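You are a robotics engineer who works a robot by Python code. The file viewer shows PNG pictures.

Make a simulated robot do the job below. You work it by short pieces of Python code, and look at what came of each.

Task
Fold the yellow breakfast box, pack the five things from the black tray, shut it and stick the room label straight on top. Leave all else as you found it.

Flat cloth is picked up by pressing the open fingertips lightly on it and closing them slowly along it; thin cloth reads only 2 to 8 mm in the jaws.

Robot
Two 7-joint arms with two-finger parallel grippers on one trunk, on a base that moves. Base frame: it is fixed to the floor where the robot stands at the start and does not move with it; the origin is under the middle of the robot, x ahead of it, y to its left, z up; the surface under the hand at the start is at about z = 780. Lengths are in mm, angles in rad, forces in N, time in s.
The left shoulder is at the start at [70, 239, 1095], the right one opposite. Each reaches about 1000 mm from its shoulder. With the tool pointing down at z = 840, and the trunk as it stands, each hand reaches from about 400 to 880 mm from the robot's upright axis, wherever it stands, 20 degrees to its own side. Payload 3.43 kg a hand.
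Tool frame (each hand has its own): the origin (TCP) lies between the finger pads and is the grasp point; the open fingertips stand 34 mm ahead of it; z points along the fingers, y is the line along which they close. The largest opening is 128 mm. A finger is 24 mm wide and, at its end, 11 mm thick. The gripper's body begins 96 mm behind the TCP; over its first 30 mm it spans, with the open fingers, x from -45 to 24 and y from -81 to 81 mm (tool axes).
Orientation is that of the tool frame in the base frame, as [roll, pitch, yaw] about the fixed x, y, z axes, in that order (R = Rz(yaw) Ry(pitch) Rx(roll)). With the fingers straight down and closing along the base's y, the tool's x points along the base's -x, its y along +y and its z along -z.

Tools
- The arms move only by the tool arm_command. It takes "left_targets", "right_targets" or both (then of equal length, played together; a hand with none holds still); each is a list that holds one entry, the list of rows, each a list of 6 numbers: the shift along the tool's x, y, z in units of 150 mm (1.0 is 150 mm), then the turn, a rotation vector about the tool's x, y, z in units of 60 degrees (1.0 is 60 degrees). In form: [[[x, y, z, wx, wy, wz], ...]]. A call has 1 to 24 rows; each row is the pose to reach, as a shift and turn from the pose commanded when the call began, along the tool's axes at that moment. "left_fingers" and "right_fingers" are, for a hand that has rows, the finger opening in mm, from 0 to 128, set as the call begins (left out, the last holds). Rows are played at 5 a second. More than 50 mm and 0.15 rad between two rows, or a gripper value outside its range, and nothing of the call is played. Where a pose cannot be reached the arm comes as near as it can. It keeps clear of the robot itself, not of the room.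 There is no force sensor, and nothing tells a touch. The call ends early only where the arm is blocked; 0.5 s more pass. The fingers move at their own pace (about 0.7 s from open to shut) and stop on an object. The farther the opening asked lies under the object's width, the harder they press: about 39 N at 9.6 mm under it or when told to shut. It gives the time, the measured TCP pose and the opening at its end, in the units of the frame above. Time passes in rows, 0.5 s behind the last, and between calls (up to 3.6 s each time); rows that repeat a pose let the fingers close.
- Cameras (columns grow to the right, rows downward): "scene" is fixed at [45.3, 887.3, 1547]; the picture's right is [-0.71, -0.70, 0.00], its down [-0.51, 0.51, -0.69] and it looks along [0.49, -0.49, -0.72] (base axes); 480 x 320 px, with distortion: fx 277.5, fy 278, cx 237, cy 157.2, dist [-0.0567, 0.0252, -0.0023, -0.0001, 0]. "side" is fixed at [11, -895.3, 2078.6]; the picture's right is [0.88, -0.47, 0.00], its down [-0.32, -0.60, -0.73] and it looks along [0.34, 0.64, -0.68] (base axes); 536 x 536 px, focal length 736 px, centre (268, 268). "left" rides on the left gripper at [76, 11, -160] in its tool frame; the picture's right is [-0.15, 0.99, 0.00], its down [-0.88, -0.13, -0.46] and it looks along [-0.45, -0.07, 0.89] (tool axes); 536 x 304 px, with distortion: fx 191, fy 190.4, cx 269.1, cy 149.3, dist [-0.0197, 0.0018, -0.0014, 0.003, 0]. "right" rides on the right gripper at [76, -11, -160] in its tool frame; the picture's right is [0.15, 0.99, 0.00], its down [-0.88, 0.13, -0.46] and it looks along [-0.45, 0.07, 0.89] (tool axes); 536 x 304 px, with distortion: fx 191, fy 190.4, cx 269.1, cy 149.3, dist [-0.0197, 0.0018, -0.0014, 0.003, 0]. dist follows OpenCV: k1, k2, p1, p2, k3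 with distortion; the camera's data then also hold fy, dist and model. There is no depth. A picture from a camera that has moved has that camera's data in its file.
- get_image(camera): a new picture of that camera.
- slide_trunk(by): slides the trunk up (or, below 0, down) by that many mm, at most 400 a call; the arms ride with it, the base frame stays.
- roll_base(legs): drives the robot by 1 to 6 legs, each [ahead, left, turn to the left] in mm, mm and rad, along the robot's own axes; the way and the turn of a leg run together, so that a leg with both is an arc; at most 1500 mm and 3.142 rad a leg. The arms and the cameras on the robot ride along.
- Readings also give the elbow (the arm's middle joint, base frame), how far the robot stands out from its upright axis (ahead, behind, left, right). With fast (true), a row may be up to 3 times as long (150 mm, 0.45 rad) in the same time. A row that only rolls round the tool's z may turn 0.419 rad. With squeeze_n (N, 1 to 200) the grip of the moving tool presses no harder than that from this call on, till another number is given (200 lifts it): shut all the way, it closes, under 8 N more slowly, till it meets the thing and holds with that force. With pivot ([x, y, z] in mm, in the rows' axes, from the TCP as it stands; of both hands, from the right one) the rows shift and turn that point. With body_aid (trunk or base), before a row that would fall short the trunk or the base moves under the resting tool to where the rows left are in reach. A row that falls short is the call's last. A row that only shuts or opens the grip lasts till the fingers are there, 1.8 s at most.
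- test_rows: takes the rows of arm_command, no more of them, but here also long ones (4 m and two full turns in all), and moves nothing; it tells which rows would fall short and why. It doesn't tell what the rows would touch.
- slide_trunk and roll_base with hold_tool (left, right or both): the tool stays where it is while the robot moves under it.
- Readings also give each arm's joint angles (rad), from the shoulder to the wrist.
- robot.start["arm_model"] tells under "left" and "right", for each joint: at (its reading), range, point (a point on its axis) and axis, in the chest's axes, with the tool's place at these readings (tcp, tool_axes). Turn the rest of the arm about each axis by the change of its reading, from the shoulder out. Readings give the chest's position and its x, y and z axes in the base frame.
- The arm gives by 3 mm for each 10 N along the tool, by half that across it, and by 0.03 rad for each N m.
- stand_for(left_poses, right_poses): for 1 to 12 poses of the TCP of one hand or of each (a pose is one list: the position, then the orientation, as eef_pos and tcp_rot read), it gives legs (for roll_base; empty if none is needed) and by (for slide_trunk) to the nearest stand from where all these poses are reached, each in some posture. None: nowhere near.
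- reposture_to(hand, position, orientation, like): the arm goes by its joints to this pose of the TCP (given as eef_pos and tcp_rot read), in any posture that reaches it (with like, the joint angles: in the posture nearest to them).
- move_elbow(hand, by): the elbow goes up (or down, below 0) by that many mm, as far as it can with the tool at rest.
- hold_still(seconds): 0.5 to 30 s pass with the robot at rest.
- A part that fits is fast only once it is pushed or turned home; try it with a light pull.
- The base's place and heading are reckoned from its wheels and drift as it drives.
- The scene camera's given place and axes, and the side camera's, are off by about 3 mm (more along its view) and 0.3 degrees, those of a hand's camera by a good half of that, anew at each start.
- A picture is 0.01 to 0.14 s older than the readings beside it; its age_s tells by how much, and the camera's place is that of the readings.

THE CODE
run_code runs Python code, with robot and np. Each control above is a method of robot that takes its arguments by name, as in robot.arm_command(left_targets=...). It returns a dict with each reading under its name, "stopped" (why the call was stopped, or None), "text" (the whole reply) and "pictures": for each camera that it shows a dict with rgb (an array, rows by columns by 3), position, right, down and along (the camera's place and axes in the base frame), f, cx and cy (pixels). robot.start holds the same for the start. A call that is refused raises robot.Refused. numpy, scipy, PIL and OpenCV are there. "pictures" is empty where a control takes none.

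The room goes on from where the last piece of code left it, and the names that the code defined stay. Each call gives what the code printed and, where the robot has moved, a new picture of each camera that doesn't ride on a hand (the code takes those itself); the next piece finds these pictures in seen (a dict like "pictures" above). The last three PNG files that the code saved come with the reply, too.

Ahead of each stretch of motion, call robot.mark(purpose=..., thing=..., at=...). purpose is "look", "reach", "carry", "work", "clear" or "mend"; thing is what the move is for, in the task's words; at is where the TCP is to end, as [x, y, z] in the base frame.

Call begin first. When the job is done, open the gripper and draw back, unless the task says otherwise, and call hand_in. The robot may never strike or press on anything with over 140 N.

Request:
begin()

```text
The code runs in /workdir/runs/start0.
time_s: 0.0
left_eef_pos: [343.1, 452.3, 1023.8]
left_tcp_rot: [3.14, -0.003, 3.142]
left_opening: 128.1
left_joint angles: [0.113, 1.716, 0.346, 2.306, 1.993, -1.803, 0.801]
left_elbow: [90.4, 662.1, 1171.5]
right_eef_pos: [689.1, 65.5, 1063.5]
right_tcp_rot: [-3.139, -0.002, 3.141]
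right_opening: 128.0
right_joint angles: [1.831, -0.038, -1.417, 0.92, -1.445, 1.836, -2.145]
right_elbow: [481.9, -190.6, 1208.6]
trunk travel left (down, up): [-575.0, 365.0]
robot x, y, heading: [-1.9, -3.0, 0.001]
stands out: [742.0, 299.0, 744.0, 299.0]
chest position: [3.8, 3.0, 1094.5]
chest axes: [[1.0, 0.0, -0.0034], [0.0, 1.0, -0.0022], [0.0034, 0.0022, 1.0]]
at 0 s; pictures: scene, side
```

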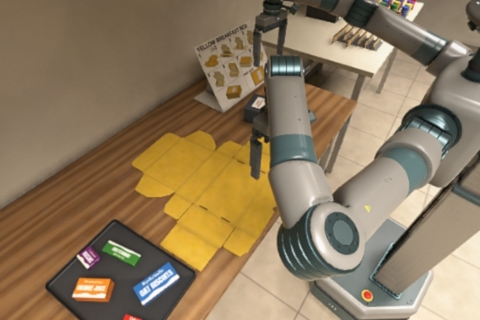

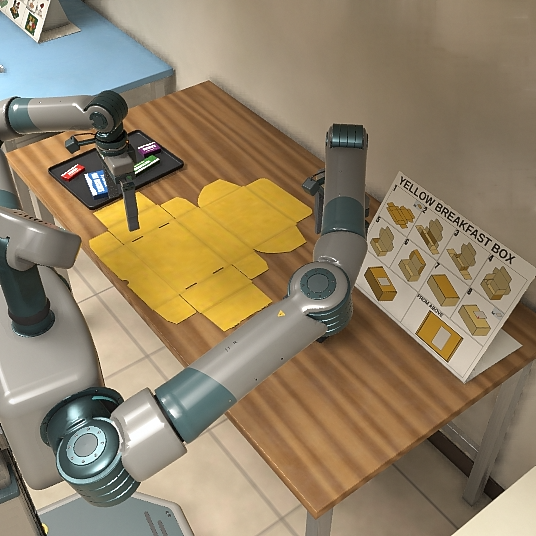

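```python
import numpy as np, cv2
from PIL import Image
print(robot.start.keys())
print({k:v for k,v in robot.start.items() if k not in ('pictures',)})
P={}
for c in ['scene','side','left','right']:
    r=robot.get_image(camera=c)
    p=r['pictures'][c]
    P[c]=p
    print(c,{k:v for k,v in p.items() if k!='rgb'})
    Image.fromarray(p['rgb']).save(f'{c}0.png')
def up(p,name,s=2,box=None):
    im=Image.fromarray(p['rgb'])
    if box: im=im.crop(box)
    im=im.resize((int(im.width*s),int(im.height*s)),Image.BICUBIC)
    im.save(name)
up(P['left'],'a.png');up(P['right'],'b.png');up(P['side'],'c.png',5,(340,160,536,390))
```

```text
dict_keys(['stopped', 'text', 'time_s', 'left_eef_pos', 'left_tcp_rot', 'left_opening', 'left_joint angles', 'left_elbow', 'right_eef_pos', 'right_tcp_rot', 'right_opening', 'right_joint angles', 'right_elbow', 'trunk travel left (down, up)', 'robot x, y, heading', 'stands out', 'chest position', 'chest axes', 'pictures', 'arm_model'])
{'stopped': None, 'text': 'time_s: 0.0\nleft_eef_pos: [343.1, 452.3, 1023.8]\nleft_tcp_rot: [3.14, -0.003, 3.142]\nleft_opening: 128.1\nleft_joint angles: [0.113, 1.716, 0.346, 2.306, 1.993, -1.803, 0.801]\nleft_elbow: [90.4, 662.1, 1171.5]\nright_eef_pos: [689.1, 65.5, 1063.5]\nright_tcp_rot: [-3.139, -0.002, 3.141]\nright_opening: 128.0\nright_joint angles: [1.831, -0.038, -1.417, 0.92, -1.445, 1.836, -2.145]\nright_elbow: [481.9, -190.6, 1208.6]\ntrunk travel left (down, up): [-575.0, 365.0]\nrobot x, y, heading: [-1.9, -3.0, 0.001]\nstands out: [742.0, 299.0, 744.0, 299.0]\nchest position: [3.8, 3.0, 1094.5]\nchest axes: [[1.0, 0.0, -0.0034], [0.0, 1.0, -0.0022], [0.0034, 0.0022, 1.0]]', 'time_s': 0.0, 'left_eef_pos': [343.1, 452.3, 1023.8], 'left_tcp_rot': [3.14, -0.003, 3.142], 'left_opening': 128.1, 'left_joint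 angles': [0.113, 1.716, 0.346, 2.306, 1.993, -1.803, 0.801], 'left_elbow': [90.4, 662.1, 1171.5], 'right_eef_pos': [689.1, 65.5, 1063.5], 'right_tcp_rot': [-3.139, -0.002, 3.141], 'right_opening': 128.0, 'right_joint angles': [1.831, -0.038, -1.417, 0.92, -1.445, 1.836, -2.145], 'right_elbow': [481.9, -190.6, 1208.6], 'trunk travel left (down, up)': [-575.0, 365.0], 'robot x, y, heading': [-1.9, -3.0, 0.001], 'stands out': [742.0, 299.0, 744.0, 299.0], 'chest position': [3.8, 3.0, 1094.5], 'chest axes': [[1.0, 0.0, -0.0034], [0.0, 1.0, -0.0022], [0.0034, 0.0022, 1.0]], 'arm_model': {'left': {'at': [0.11432, 1.71514, 0.34575, 2.30488, 1.99282, -1.8038, 0.80198], 'range': [[-1.15192, 2.96706], [-0.40143, 2.56563], [-2.56563, 2.56563], [0.03491, 2.51327], [-2.86234, 2.86234], [-2.00713, 2.00713], [-3.00197, 3.00197]], 'point': [[66.2, 160.8, 1.0], [66.2, 237.0, 1.1], [64.0, 364.1, 19.8], [88.2, 659.2, 77.8], [180.1, 606.7, 116.0], [334.8, 446.5, 169.1], [335.1, 446.8, 114.1]], 'axis': [[0.0, -1.0, -0.0022], [0.9931, -0.0003, 0.1175], [0.0169, -0.9893, -0.1451], [0.4459, 0.1374, -0.8845], [-0.6758, 0.6996, -0.2321], [-0.7181, -0.6959, -0.007], [-0.0059, -0.004, 1.0]], 'slides': [False, False, False, False, False, False, False], 'tcp': [336.2, 447.5, -66.9], 'tool_axes': [[-1.0, -0.0008, -0.0059], [-0.0008, 1.0, 0.004], [0.0059, 0.004, -1.0]]}, 'right': {'at': [1.83102, -0.03892, -1.41791, 0.92014, -1.44601, 1.83678, -2.14518], 'range': [[-1.15192, 2.96706], [-0.40143, 2.56563], [-2.56563, 2.56563], [0.03491, 2.51327], [-2.86234, 2.86234], [-2.00713, 2.00713], [-3.00197, 3.00197]], 'point': [[66.2, -165.8, 0.2], [66.2, -241.9, 0.0], [190.2, -237.0, 33.5], [477.0, -193.3, 116.2], [559.9, -124.7, 149.1], [679.7, 60.4, 210.6], [680.0, 60.6, 155.6]], 'axis': [[0.0, -1.0, -0.0022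], [0.2606, 0.0022, -0.9654], [0.9647, 0.0383, 0.2605], [-0.2519, -0.1543, 0.9554], [0.5232, 0.8088, 0.2685], [-0.8391, 0.5439, -0.0031], [0.0058, 0.0033, -1.0]], 'slides': [False, False, False, False, False, False, False], 'tcp': [681.1, 61.2, -25.4], 'tool_axes': [[-1.0, 0.0006, -0.0058], [0.0006, 1.0, 0.0033], [0.0058, 0.0033, -1.0]]}}}
scene {'position': array([  45.3,  887.3, 1547. ]), 'right': array([-0.7105, -0.7037,  0.    ]), 'down': array([-0.5064,  0.5113, -0.6943]), 'along': array([ 0.4886, -0.4933, -0.7196]), 'f': 277.5, 'cx': 237.0, 'cy': 157.2, 'fy': 278.0, 'dist': array([-0.0567,  0.0252, -0.0023, -0.0001,  0.    ]), 'model': 'radial', 'age_s': 0.077}
side {'position': array([  11. , -895.3, 2078.6]), 'right': array([ 0.8837, -0.4681,  0.    ]), 'down': array([-0.3203, -0.6048, -0.7292]), 'along': array([ 0.3413,  0.6444, -0.6844]), 'f': 736.3, 'cx': 268.0, 'cy': 268.0, 'age_s': 0.094}
left {'position': array([ 268.5,  463.4, 1182.1]), 'right': array([ 0.147 ,  0.9891, -0.0027]), 'down': array([ 0.8814, -0.1298,  0.4542]), 'along': array([ 0.449 , -0.0691, -0.8909]), 'f': 191.0, 'cx': 269.1, 'cy': 149.3, 'fy': 190.4, 'dist': array([-0.0197,  0.0018, -0.0014,  0.003 ,  0.    ]), 'model': 'radial', 'age_s': 0.046}
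right {'position': array([ 612.6,   54.5, 1224.2]), 'right': array([-1.446e-01,  9.895e-01, -8.000e-04]), 'down': array([0.8813, 0.1291, 0.4546]), 'along': array([ 0.4499,  0.065 , -0.8907]), 'f': 191.0, 'cx': 269.1, 'cy': 149.3, 'fy': 190.4, 'dist': array([-0.0197,  0.0018, -0.0014,  0.003 ,  0.    ]), 'model': 'radial', 'age_s': 0.041}
at 0 s; pictures: a.png, b.png, c.png
```

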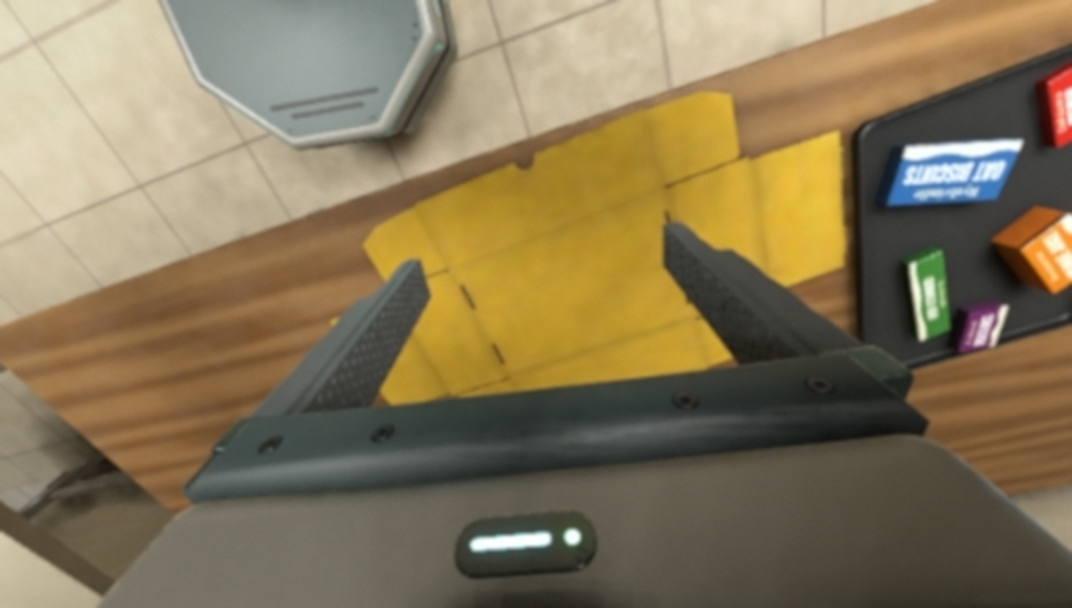

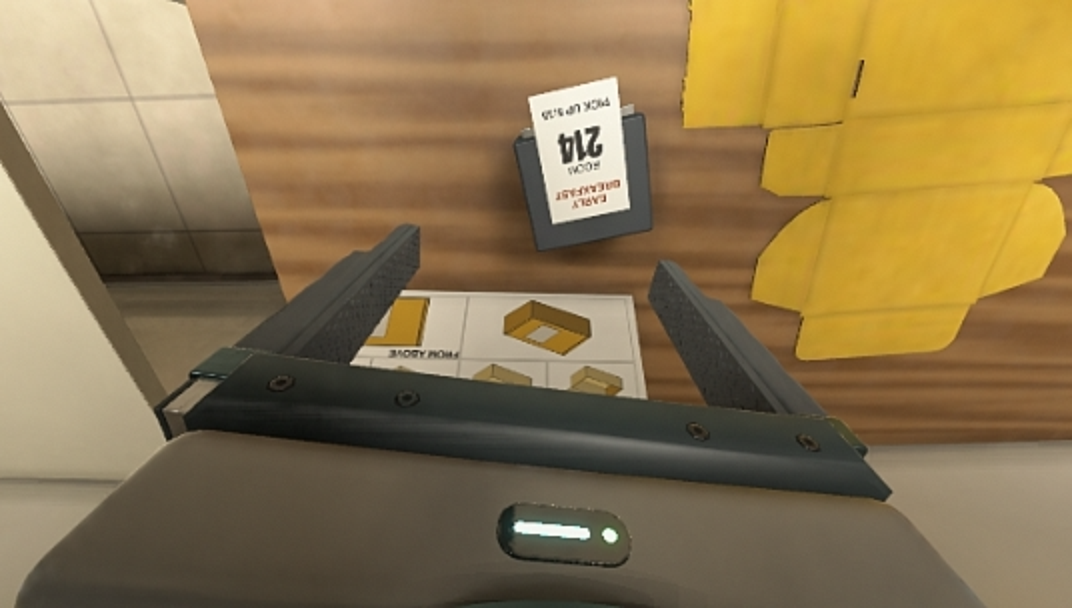

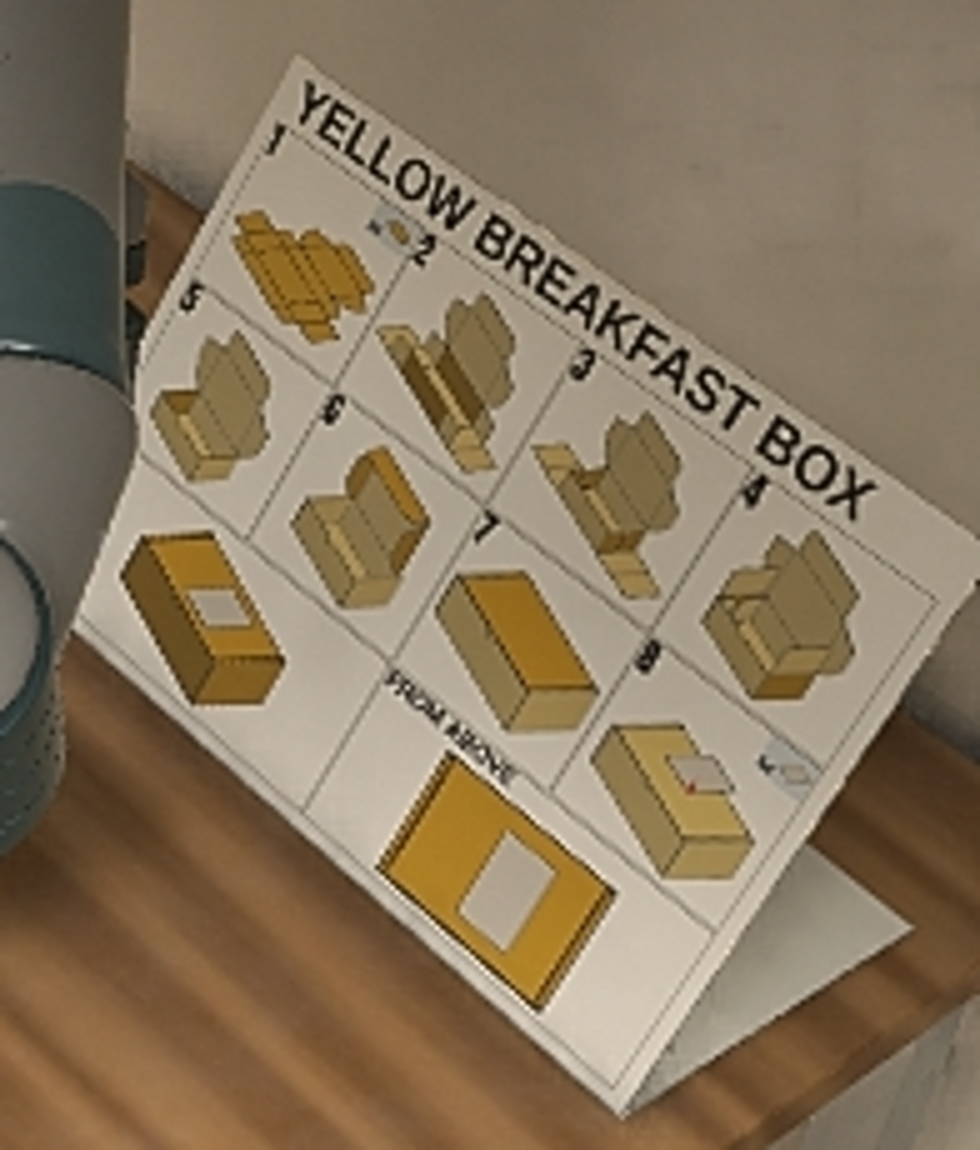

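```python
from scipy.spatial.transform import Rotation as Rot
from PIL import ImageDraw
def camR(p): return np.array([p['right'],p['down'],p['along']],float)
def proj(p,X):
    X=np.asarray(X,float); sh=X.shape[:-1]
    c=(X.reshape(-1,3)-p['position'])@camR(p).T
    x=c[:,0]/c[:,2]; y=c[:,1]/c[:,2]
    if 'dist' in p:
        k1,k2,p1,p2,k3=p['dist']; r2=x*x+y*y
        rad=1+k1*r2+k2*r2**2+k3*r2**3
        x,y=x*rad+2*p1*x*y+p2*(r2+2*x*x), y*rad+p1*(r2+2*y*y)+2*p2*x*y
    u=p['f']*x+p['cx']; v=p.get('fy',p['f'])*y+p['cy']
    u[c[:,2]<=1]=-1e4
    return np.stack([u,v],-1).reshape(*sh,2)
def ray(p,uv):
    K=np.array([[p['f'],0,p['cx']],[0,p.get('fy',p['f']),p['cy']],[0,0,1]])
    d=np.array(p.get('dist',np.zeros(5)),float)
    n=cv2.undistortPointsIter(np.array(uv,float).reshape(-1,1,2),K,d,None,None,(3,50,1e-9)).reshape(-1,2)
    v=np.c_[n,np.ones(len(n))]@np.linalg.inv(camR(p)).T
    return v/np.linalg.norm(v,axis=1,keepdims=True)
def onz(p,uv,z=780):
    v=ray(p,uv); t=(z-p['position'][2])/v[:,2]
    return (p['position']+v*t[:,None]).squeeze()
def tri(obs):
    A=np.zeros((3,3));b=np.zeros(3)
    for p,uv in obs:
        v=ray(p,uv)[0];M=np.eye(3)-np.outer(v,v);A+=M;b+=M@p['position']
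    X=np.linalg.solve(A,b)
    return X,[np.round(proj(p,X)-uv,1) for p,uv in obs]
def shot(c,n=6):
    ps=[robot.get_image(camera=c)['pictures'][c] for i in range(n)]
    p=dict(ps[-1]); p['rgb']=np.mean([q['rgb'].astype(float) for q in ps],0).round().astype(np.uint8)
    return p
def ortho(p,name,x0,x1,y0,y1,z=780,s=1.5,grid=50,gain=None):
    # up = +x, left = +y
    xs=x1-np.arange(int((x1-x0)*s))/s; ys=y1-np.arange(int((y1-y0)*s))/s
    X,Y=np.meshgrid(xs,ys,indexing='ij')
    uv=proj(p,np.stack([X,Y,np.full_like(X,z)],-1)).astype(np.float32)
    im=cv2.remap(p['rgb'],uv[...,0],uv[...,1],cv2.INTER_CUBIC)
    if gain: im=np.clip(im*gain,0,255).astype(np.uint8)
    I=Image.fromarray(im);d=ImageDraw.Draw(I)
    if grid:
        for x in range(int(np.ceil(x0/grid)*grid),int(x1)+1,grid):
            d.text((2,(x1-x)*s-5),str(x),fill=(0,255,255))
            for y in range(int(np.ceil(y0/grid)*grid),int(y1)+1,grid):
                u,v=(y1-y)*s,(x1-x)*s
                d.line([u-3,v,u+3,v],fill=(0,255,255));d.line([u,v-3,u,v+3],fill=(0,255,255))
        for y in range(int(np.ceil(y0/grid)*grid),int(y1)+1,grid):
            d.text(((y1-y)*s-8,2),str(y),fill=(0,255,255))
    if name: I.save(name)
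    return I
import time
t=time.time()
P={c:shot(c,8) for c in ['scene','side','left','right']}
print(time.time()-t, robot.get_image(camera='side').keys())
P0=P
ortho(P['side'],'a.png',250,950,-100,1000,s=1.2)
ortho(P['scene'],'b.png',250,950,-100,1000,s=1.2)
ortho(P['left'],'c.png',250,950,-100,1000,s=1.2)
```

```text
18.342435836791992 dict_keys(['stopped', 'text', 'taken', 'pictures'])
at 0 s; pictures: a.png, b.png, c.png
```

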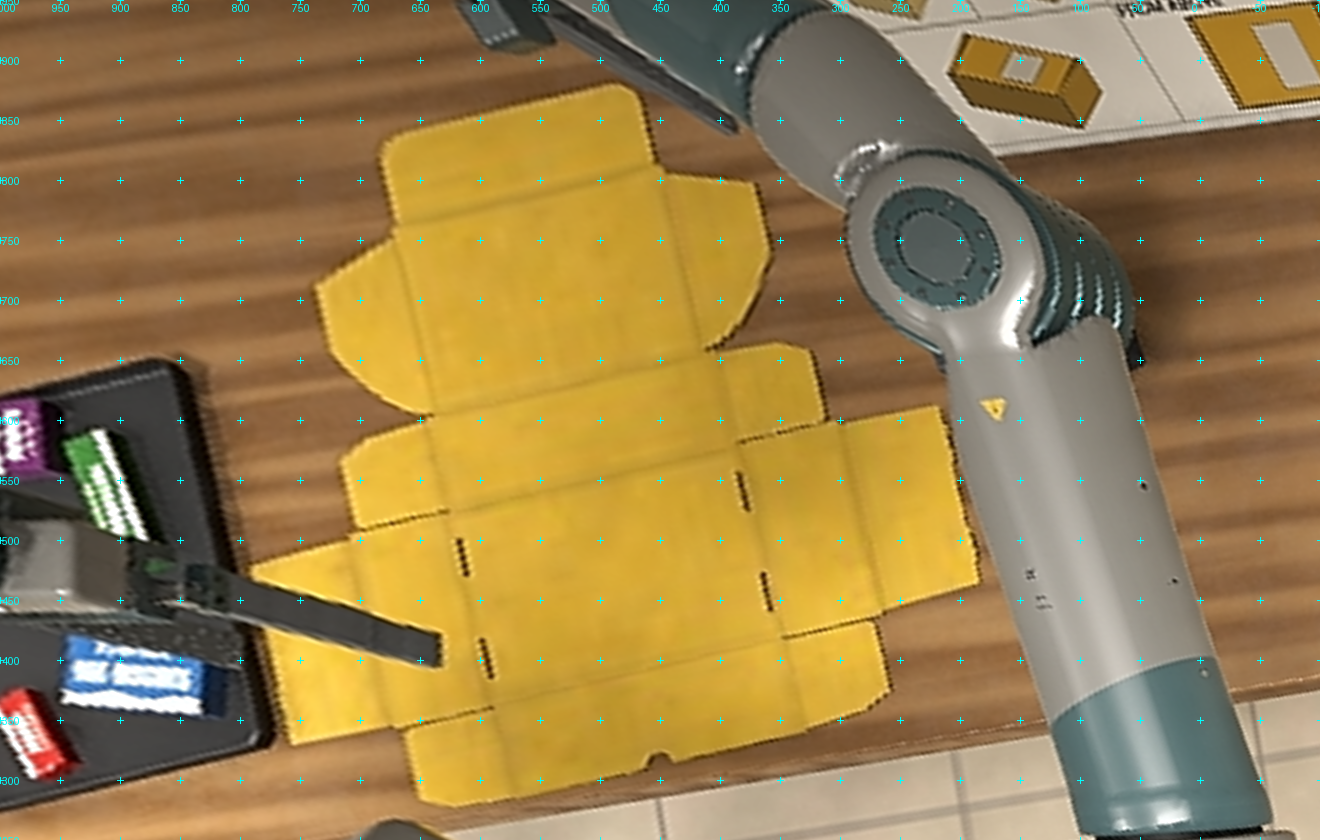

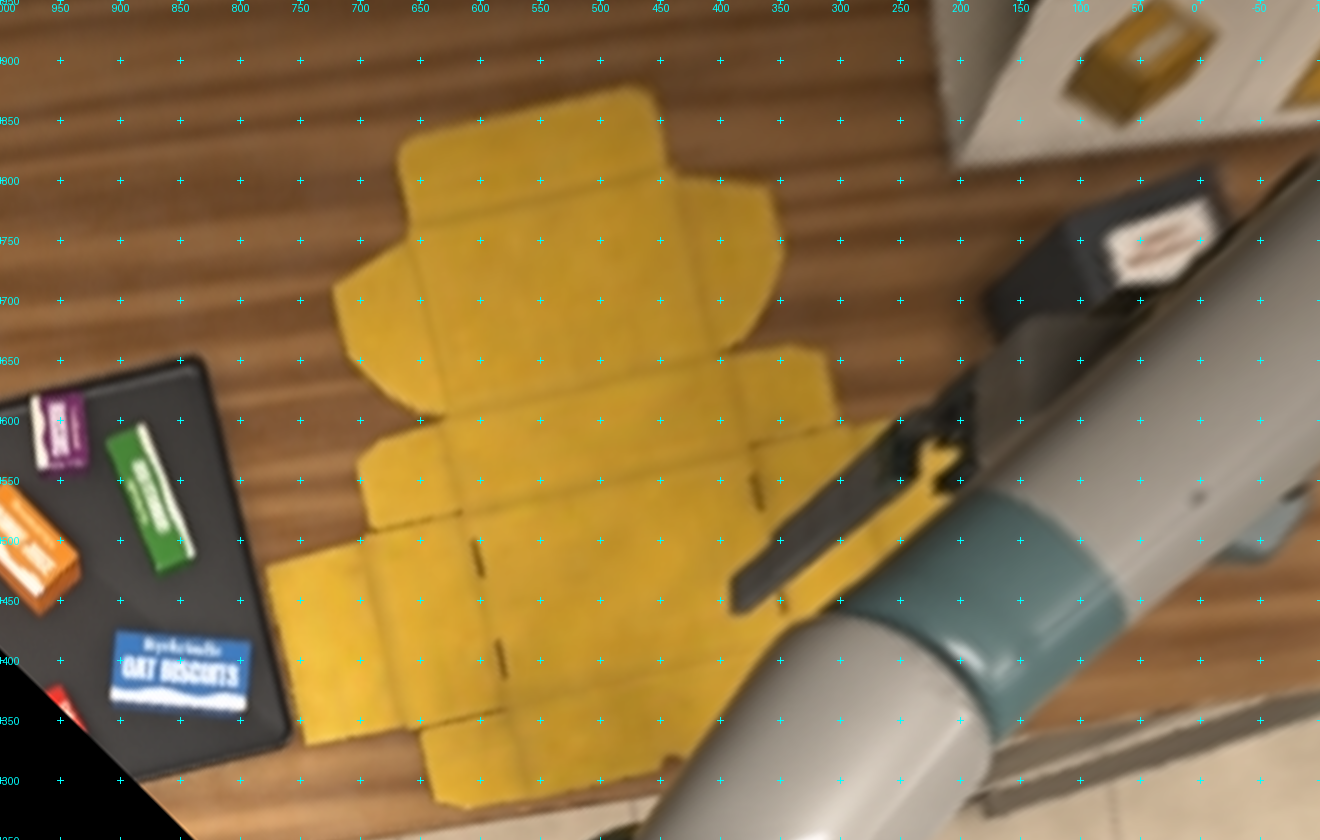

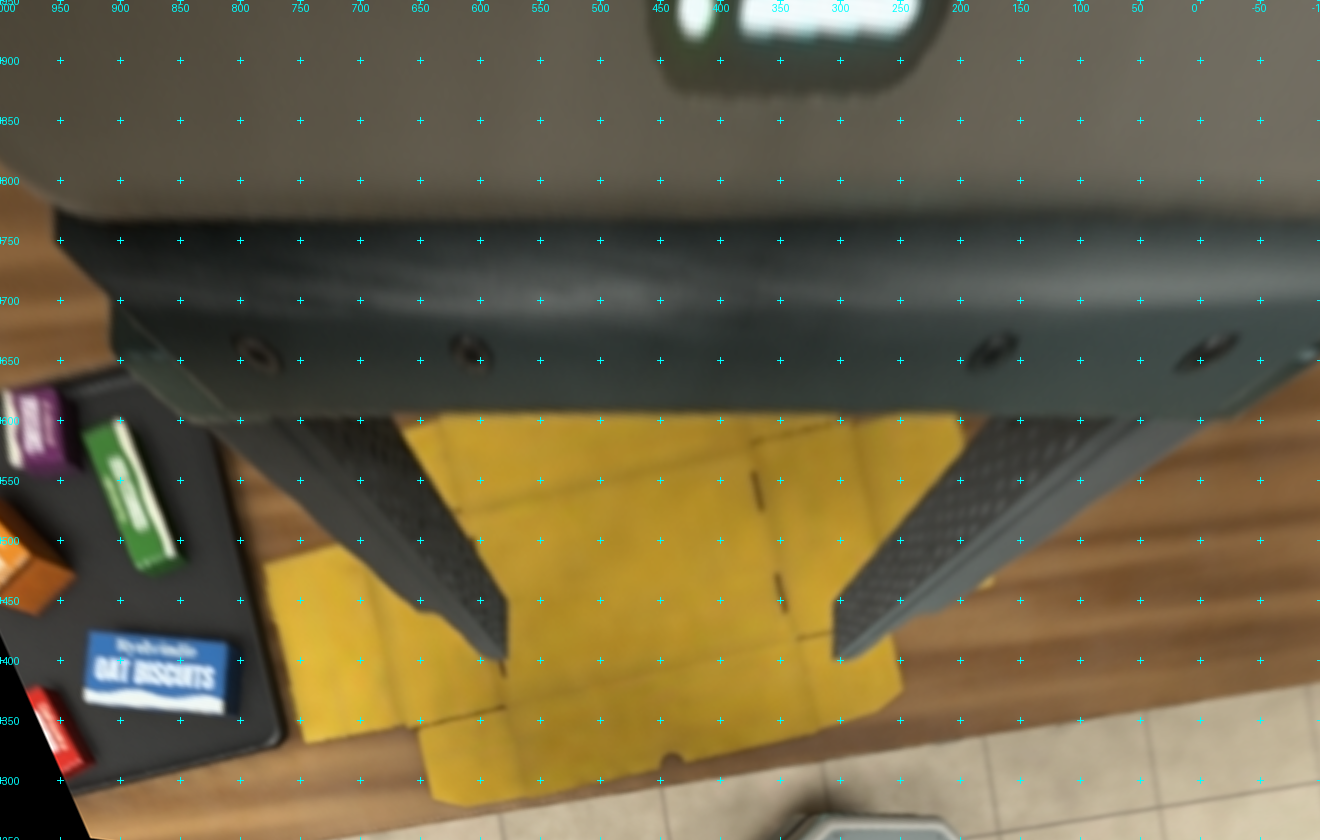

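```python
ortho(P['right'],'a.png',400,950,-100,750,s=1.6)
up(P['side'],'b.png',6,(345,165,536,385))
up(P['scene'],'c.png',3)
```

```text
at 0 s; pictures: a.png, b.png, c.png
```

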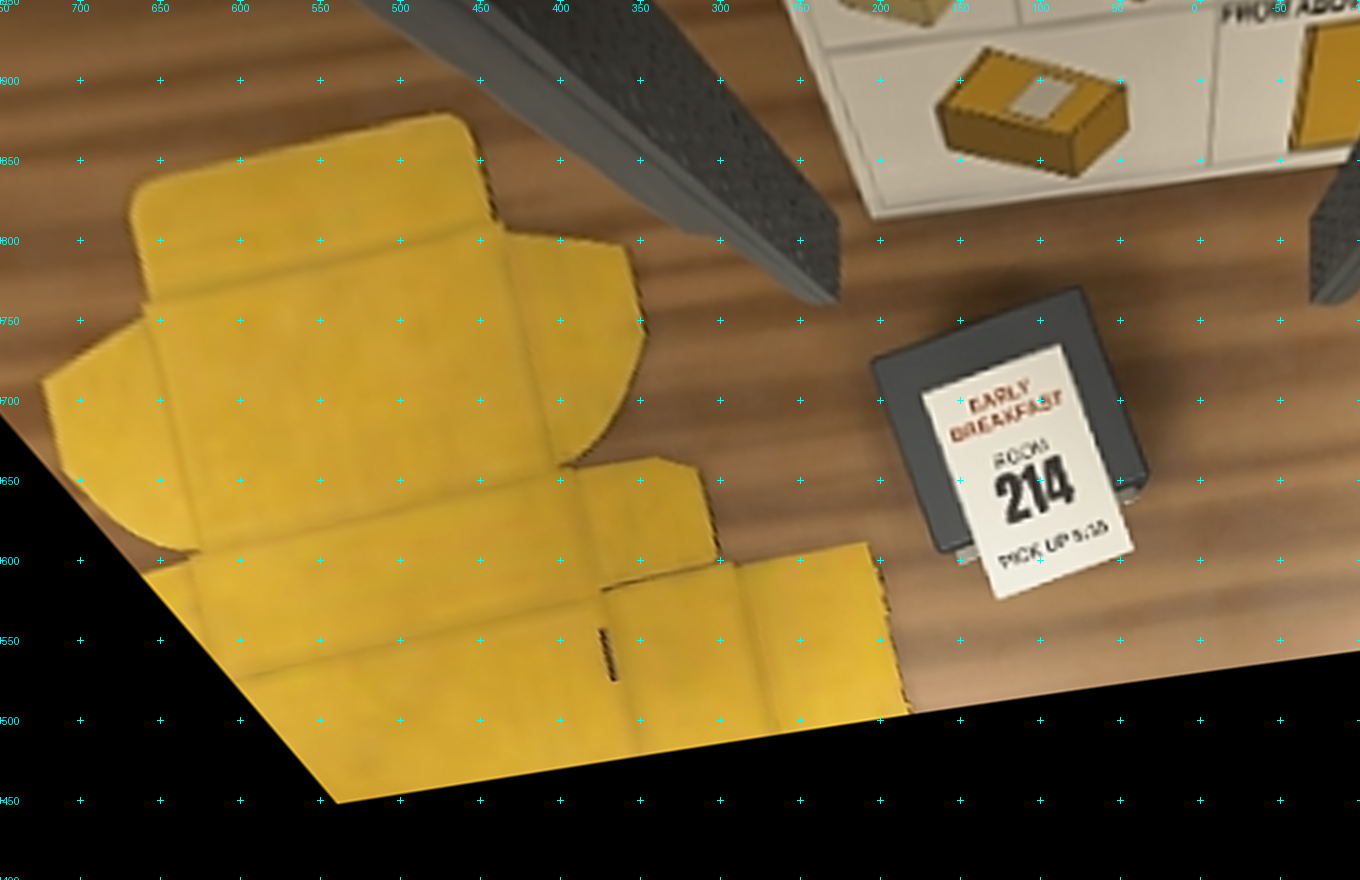

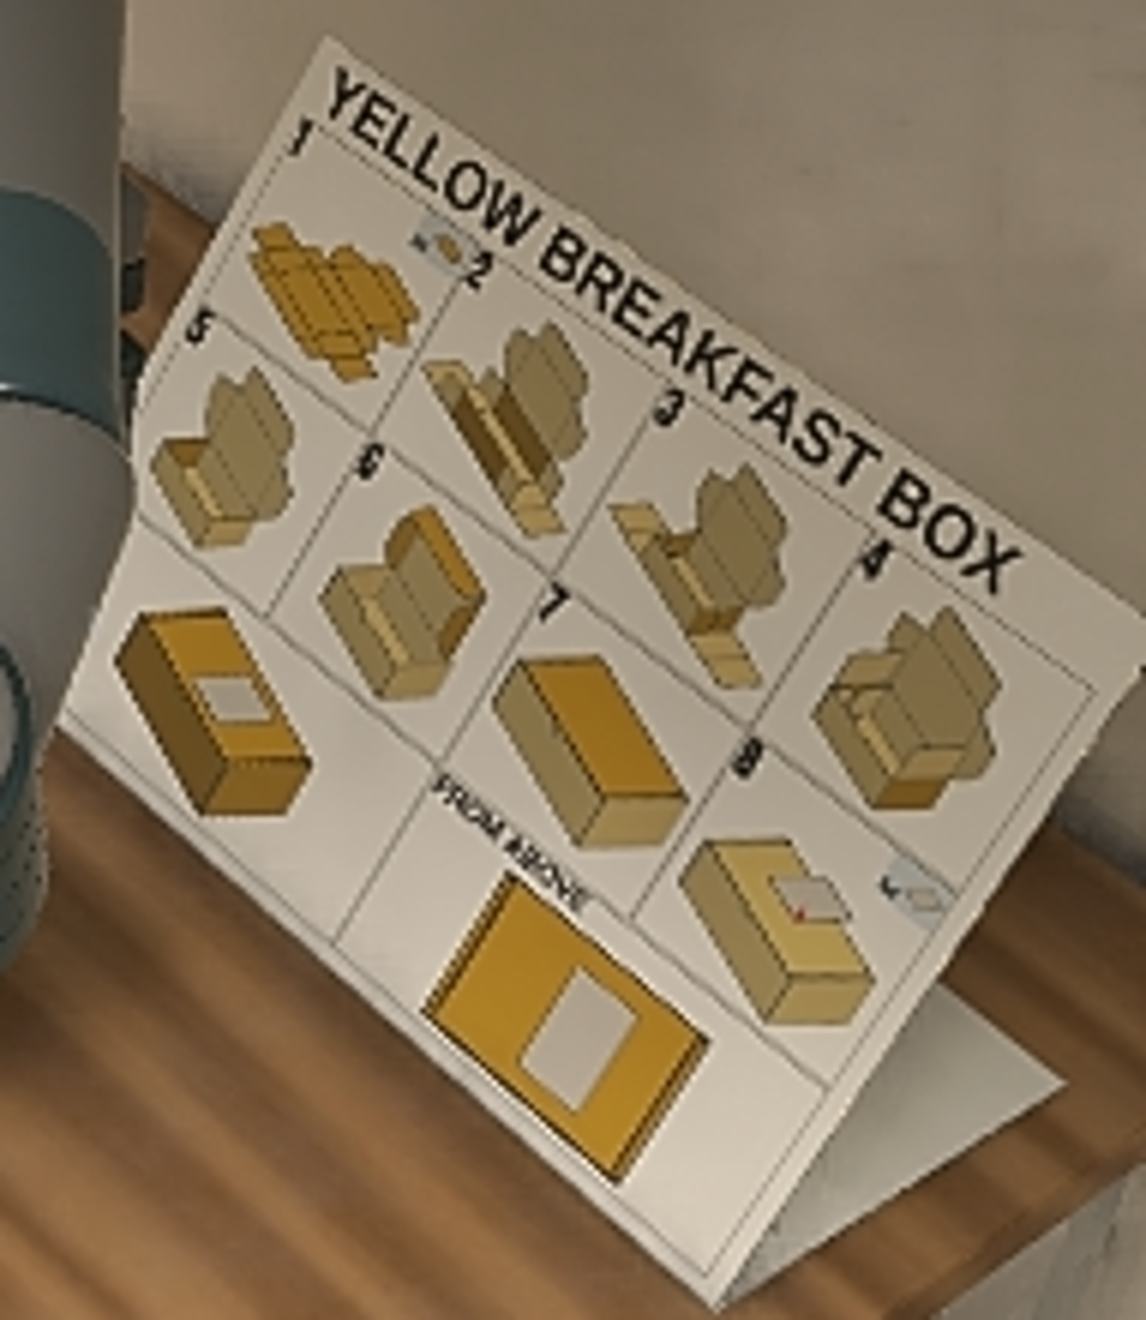

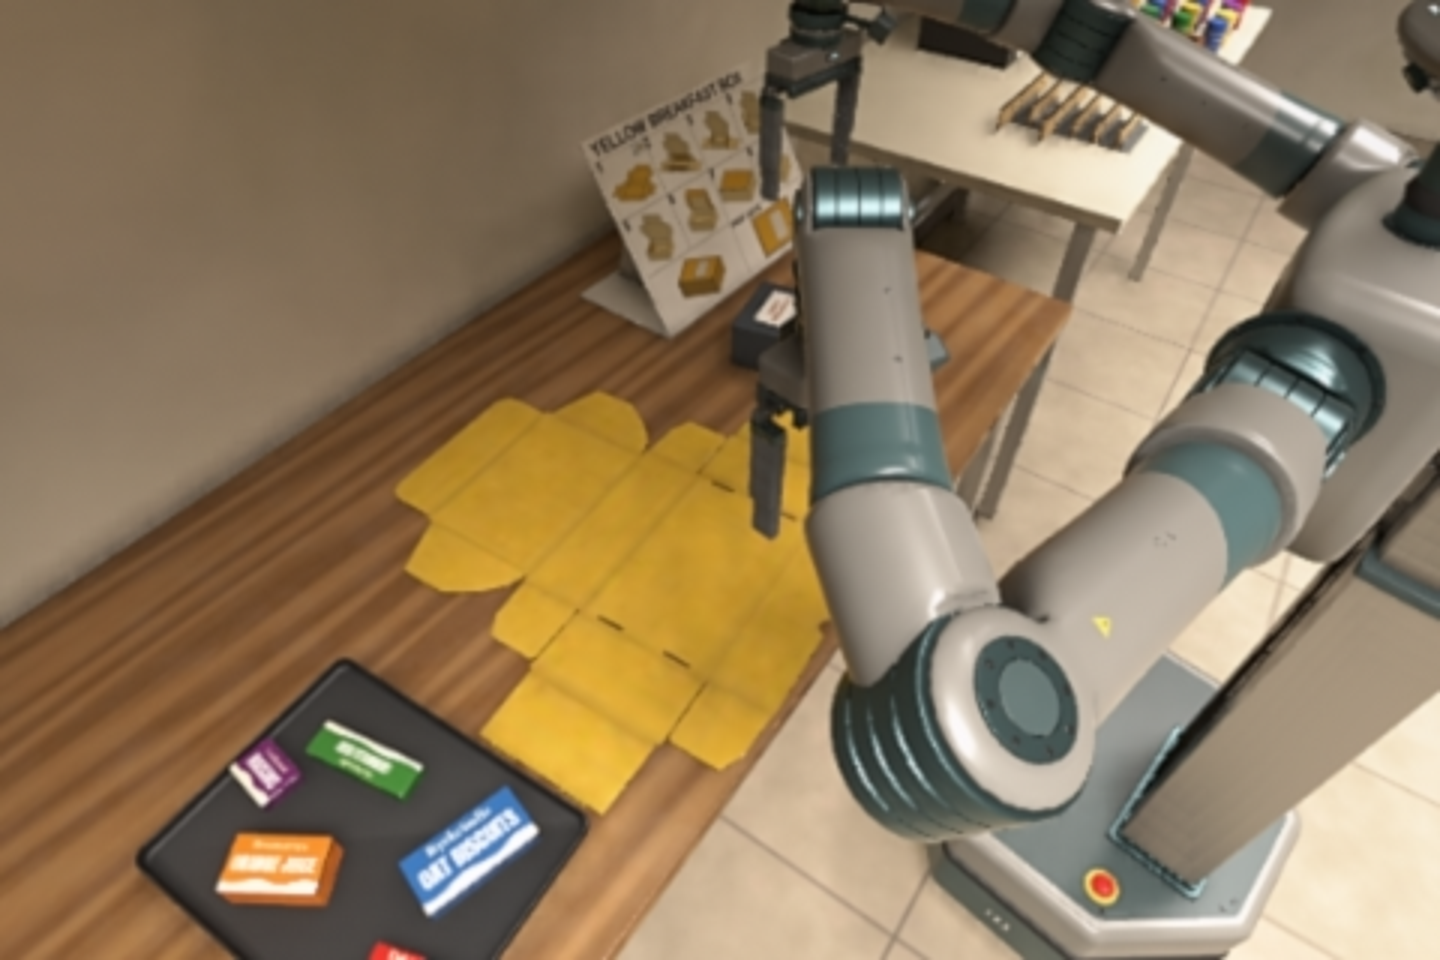

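```python
def frame(x,y,yaw,z=780):
    T=np.eye(4);T[:3,:3]=Rot.from_euler('z',yaw).as_matrix();T[:3,3]=[x,y,z];return T
def W(T,pts):
    pts=np.asarray(pts,float);return pts@T[:3,:3].T+T[:3,3]
def orthoT(p,name,T,x0,x1,y0,y1,z=0,s=1.5,grid=50,enh=False):
    xs=x1-np.arange(int((x1-x0)*s))/s; ys=y1-np.arange(int((y1-y0)*s))/s
    X,Y=np.meshgrid(xs,ys,indexing='ij')
    uv=proj(p,W(T,np.stack([X,Y,np.full_like(X,z)],-1))).astype(np.float32)
    im=cv2.remap(p['rgb'],uv[...,0],uv[...,1],cv2.INTER_CUBIC)
    if enh:
        f=im.astype(np.float32);im=np.clip(f+enh*(f-cv2.GaussianBlur(f,(0,0),6*s)),0,255).astype(np.uint8)
    I=Image.fromarray(im);d=ImageDraw.Draw(I)
    if grid:
        for x in range(int(np.ceil(x0/grid)*grid),int(x1)+1,grid):
            d.text((2,(x1-x)*s-5),str(x),fill=(0,255,255))
            for y in range(int(np.ceil(y0/grid)*grid),int(y1)+1,grid):
                u,v=(y1-y)*s,(x1-x)*s
                d.line([u-3,v,u+3,v],fill=(0,0,255));d.line([u,v-3,u,v+3],fill=(0,0,255))
        for y in range(int(np.ceil(y0/grid)*grid),int(y1)+1,grid):
            d.text(((y1-y)*s-8,2),str(y),fill=(0,255,255))
    if name: I.save(name)
    return I
B=frame(473,477,np.radians(13.3))
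orthoT(P['right'],'a.png',B,-20,410,-320,220,z=2,s=2.5,grid=20,enh=2)
orthoT(P['left'],'b.png',B,-200,180,-320,340,z=2,s=2.2,grid=20,enh=2)
orthoT(P['side'],'c.png',B,-200,410,-330,350,z=2,s=2,grid=20,enh=2)
```

```text
at 0 s; pictures: a.png, b.png, c.png
```

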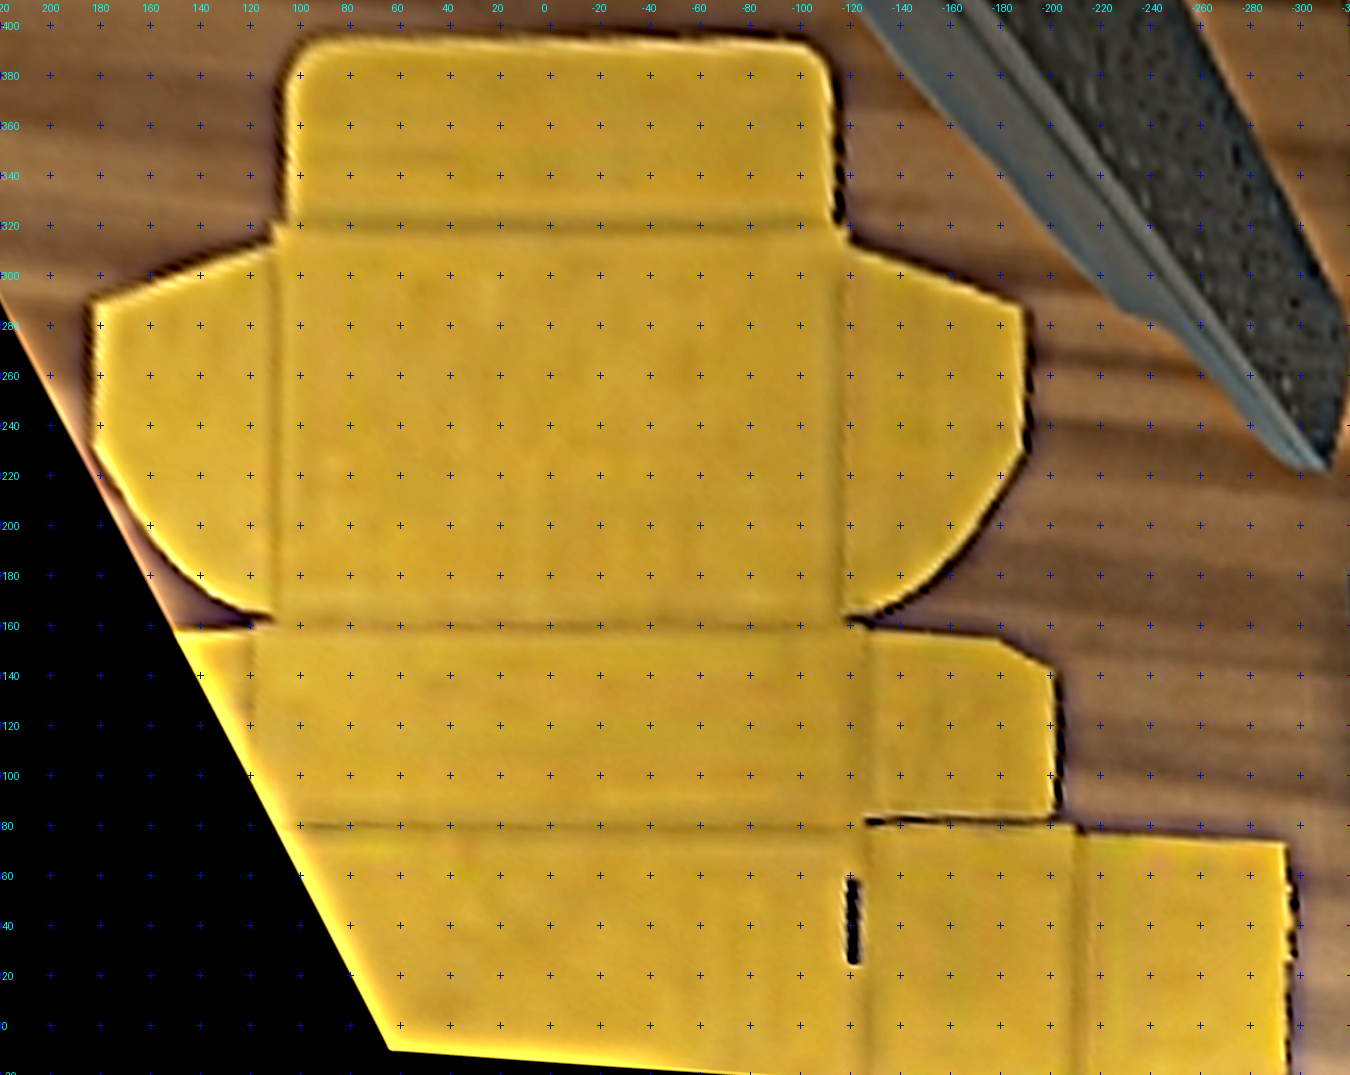

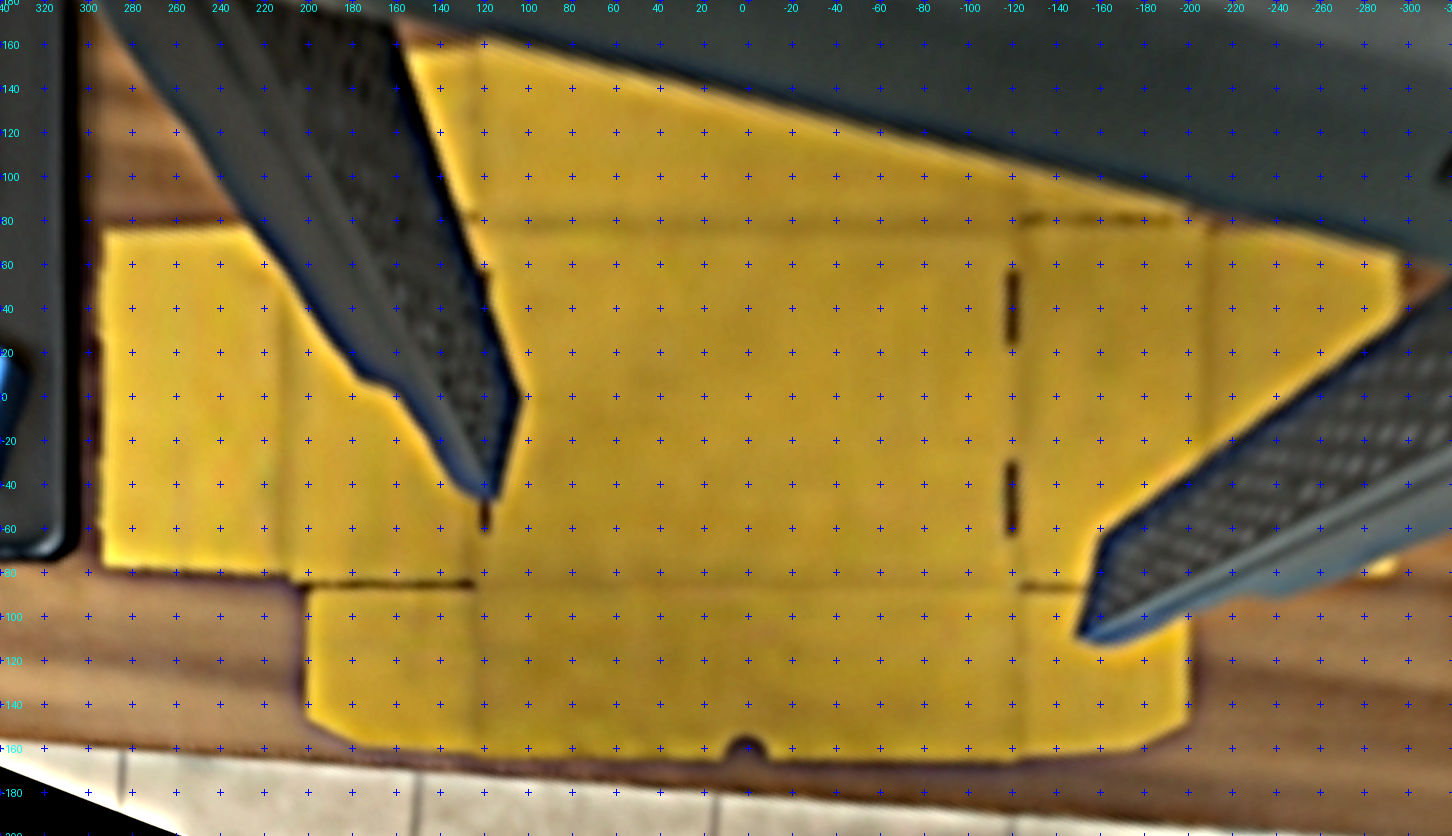

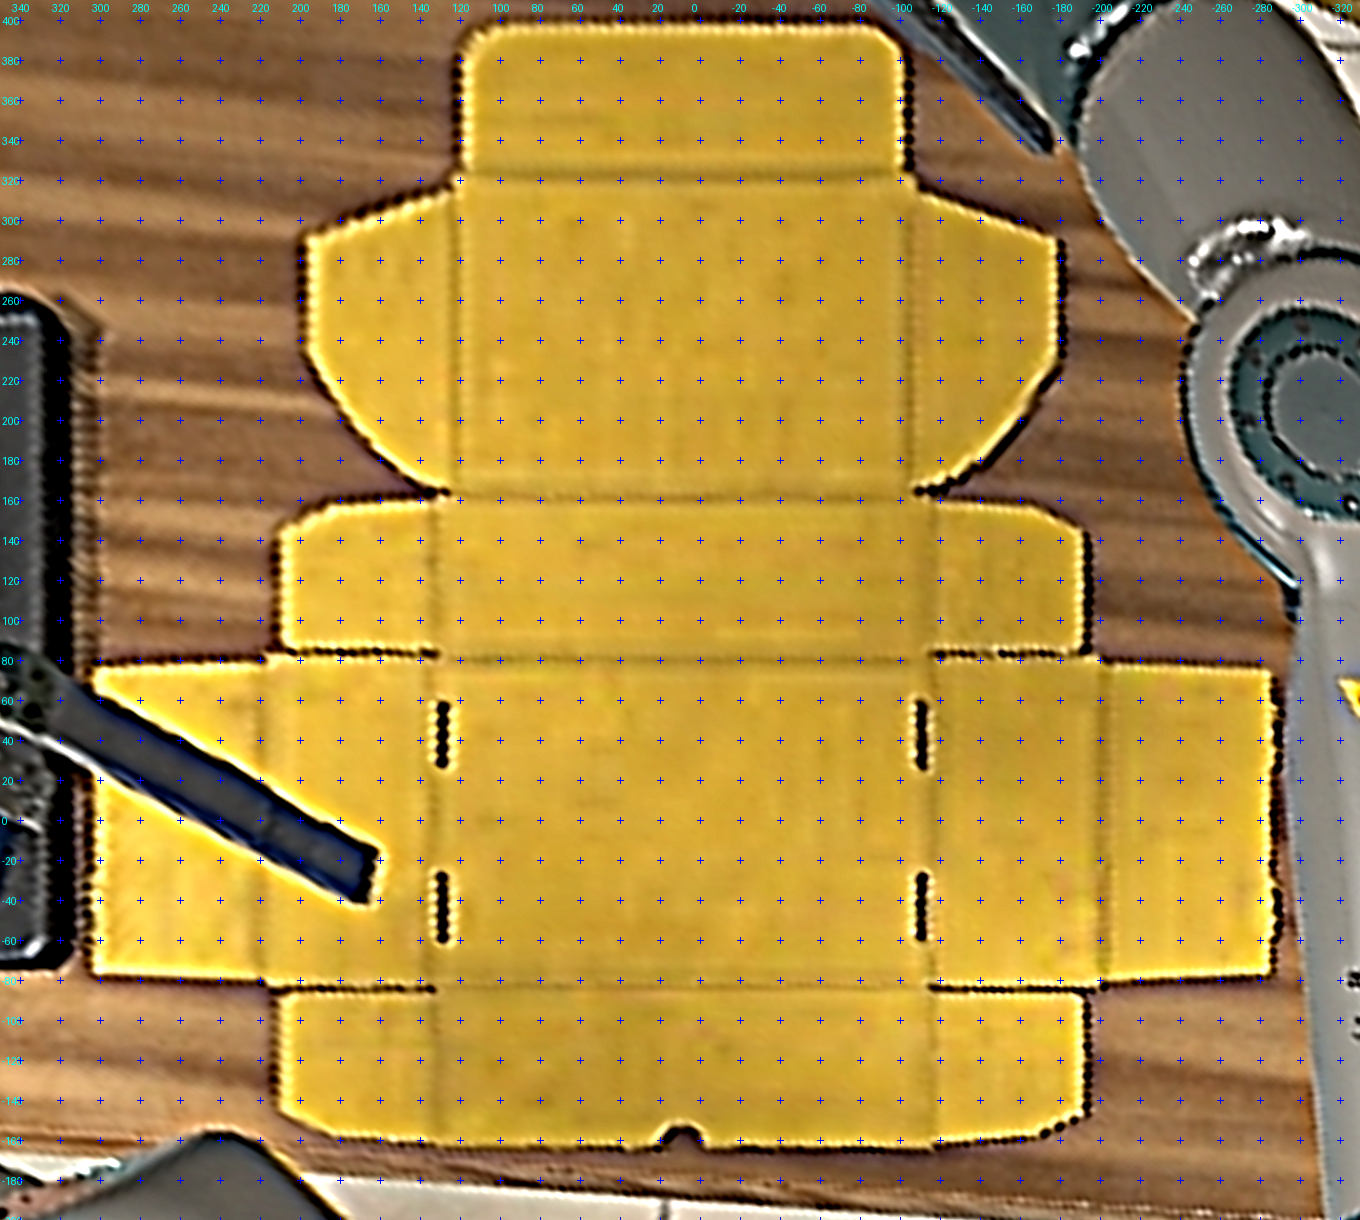

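```python
up(P['side'],'a.png',7,(50,80,200,245))
up(P['right'],'b.png',5,(90,90,450,220))
ortho(P['side'],'c.png',-300,1200,-600,1500,s=0.65,grid=100)
```

```text
at 0 s; pictures: a.png, b.png, c.png
```

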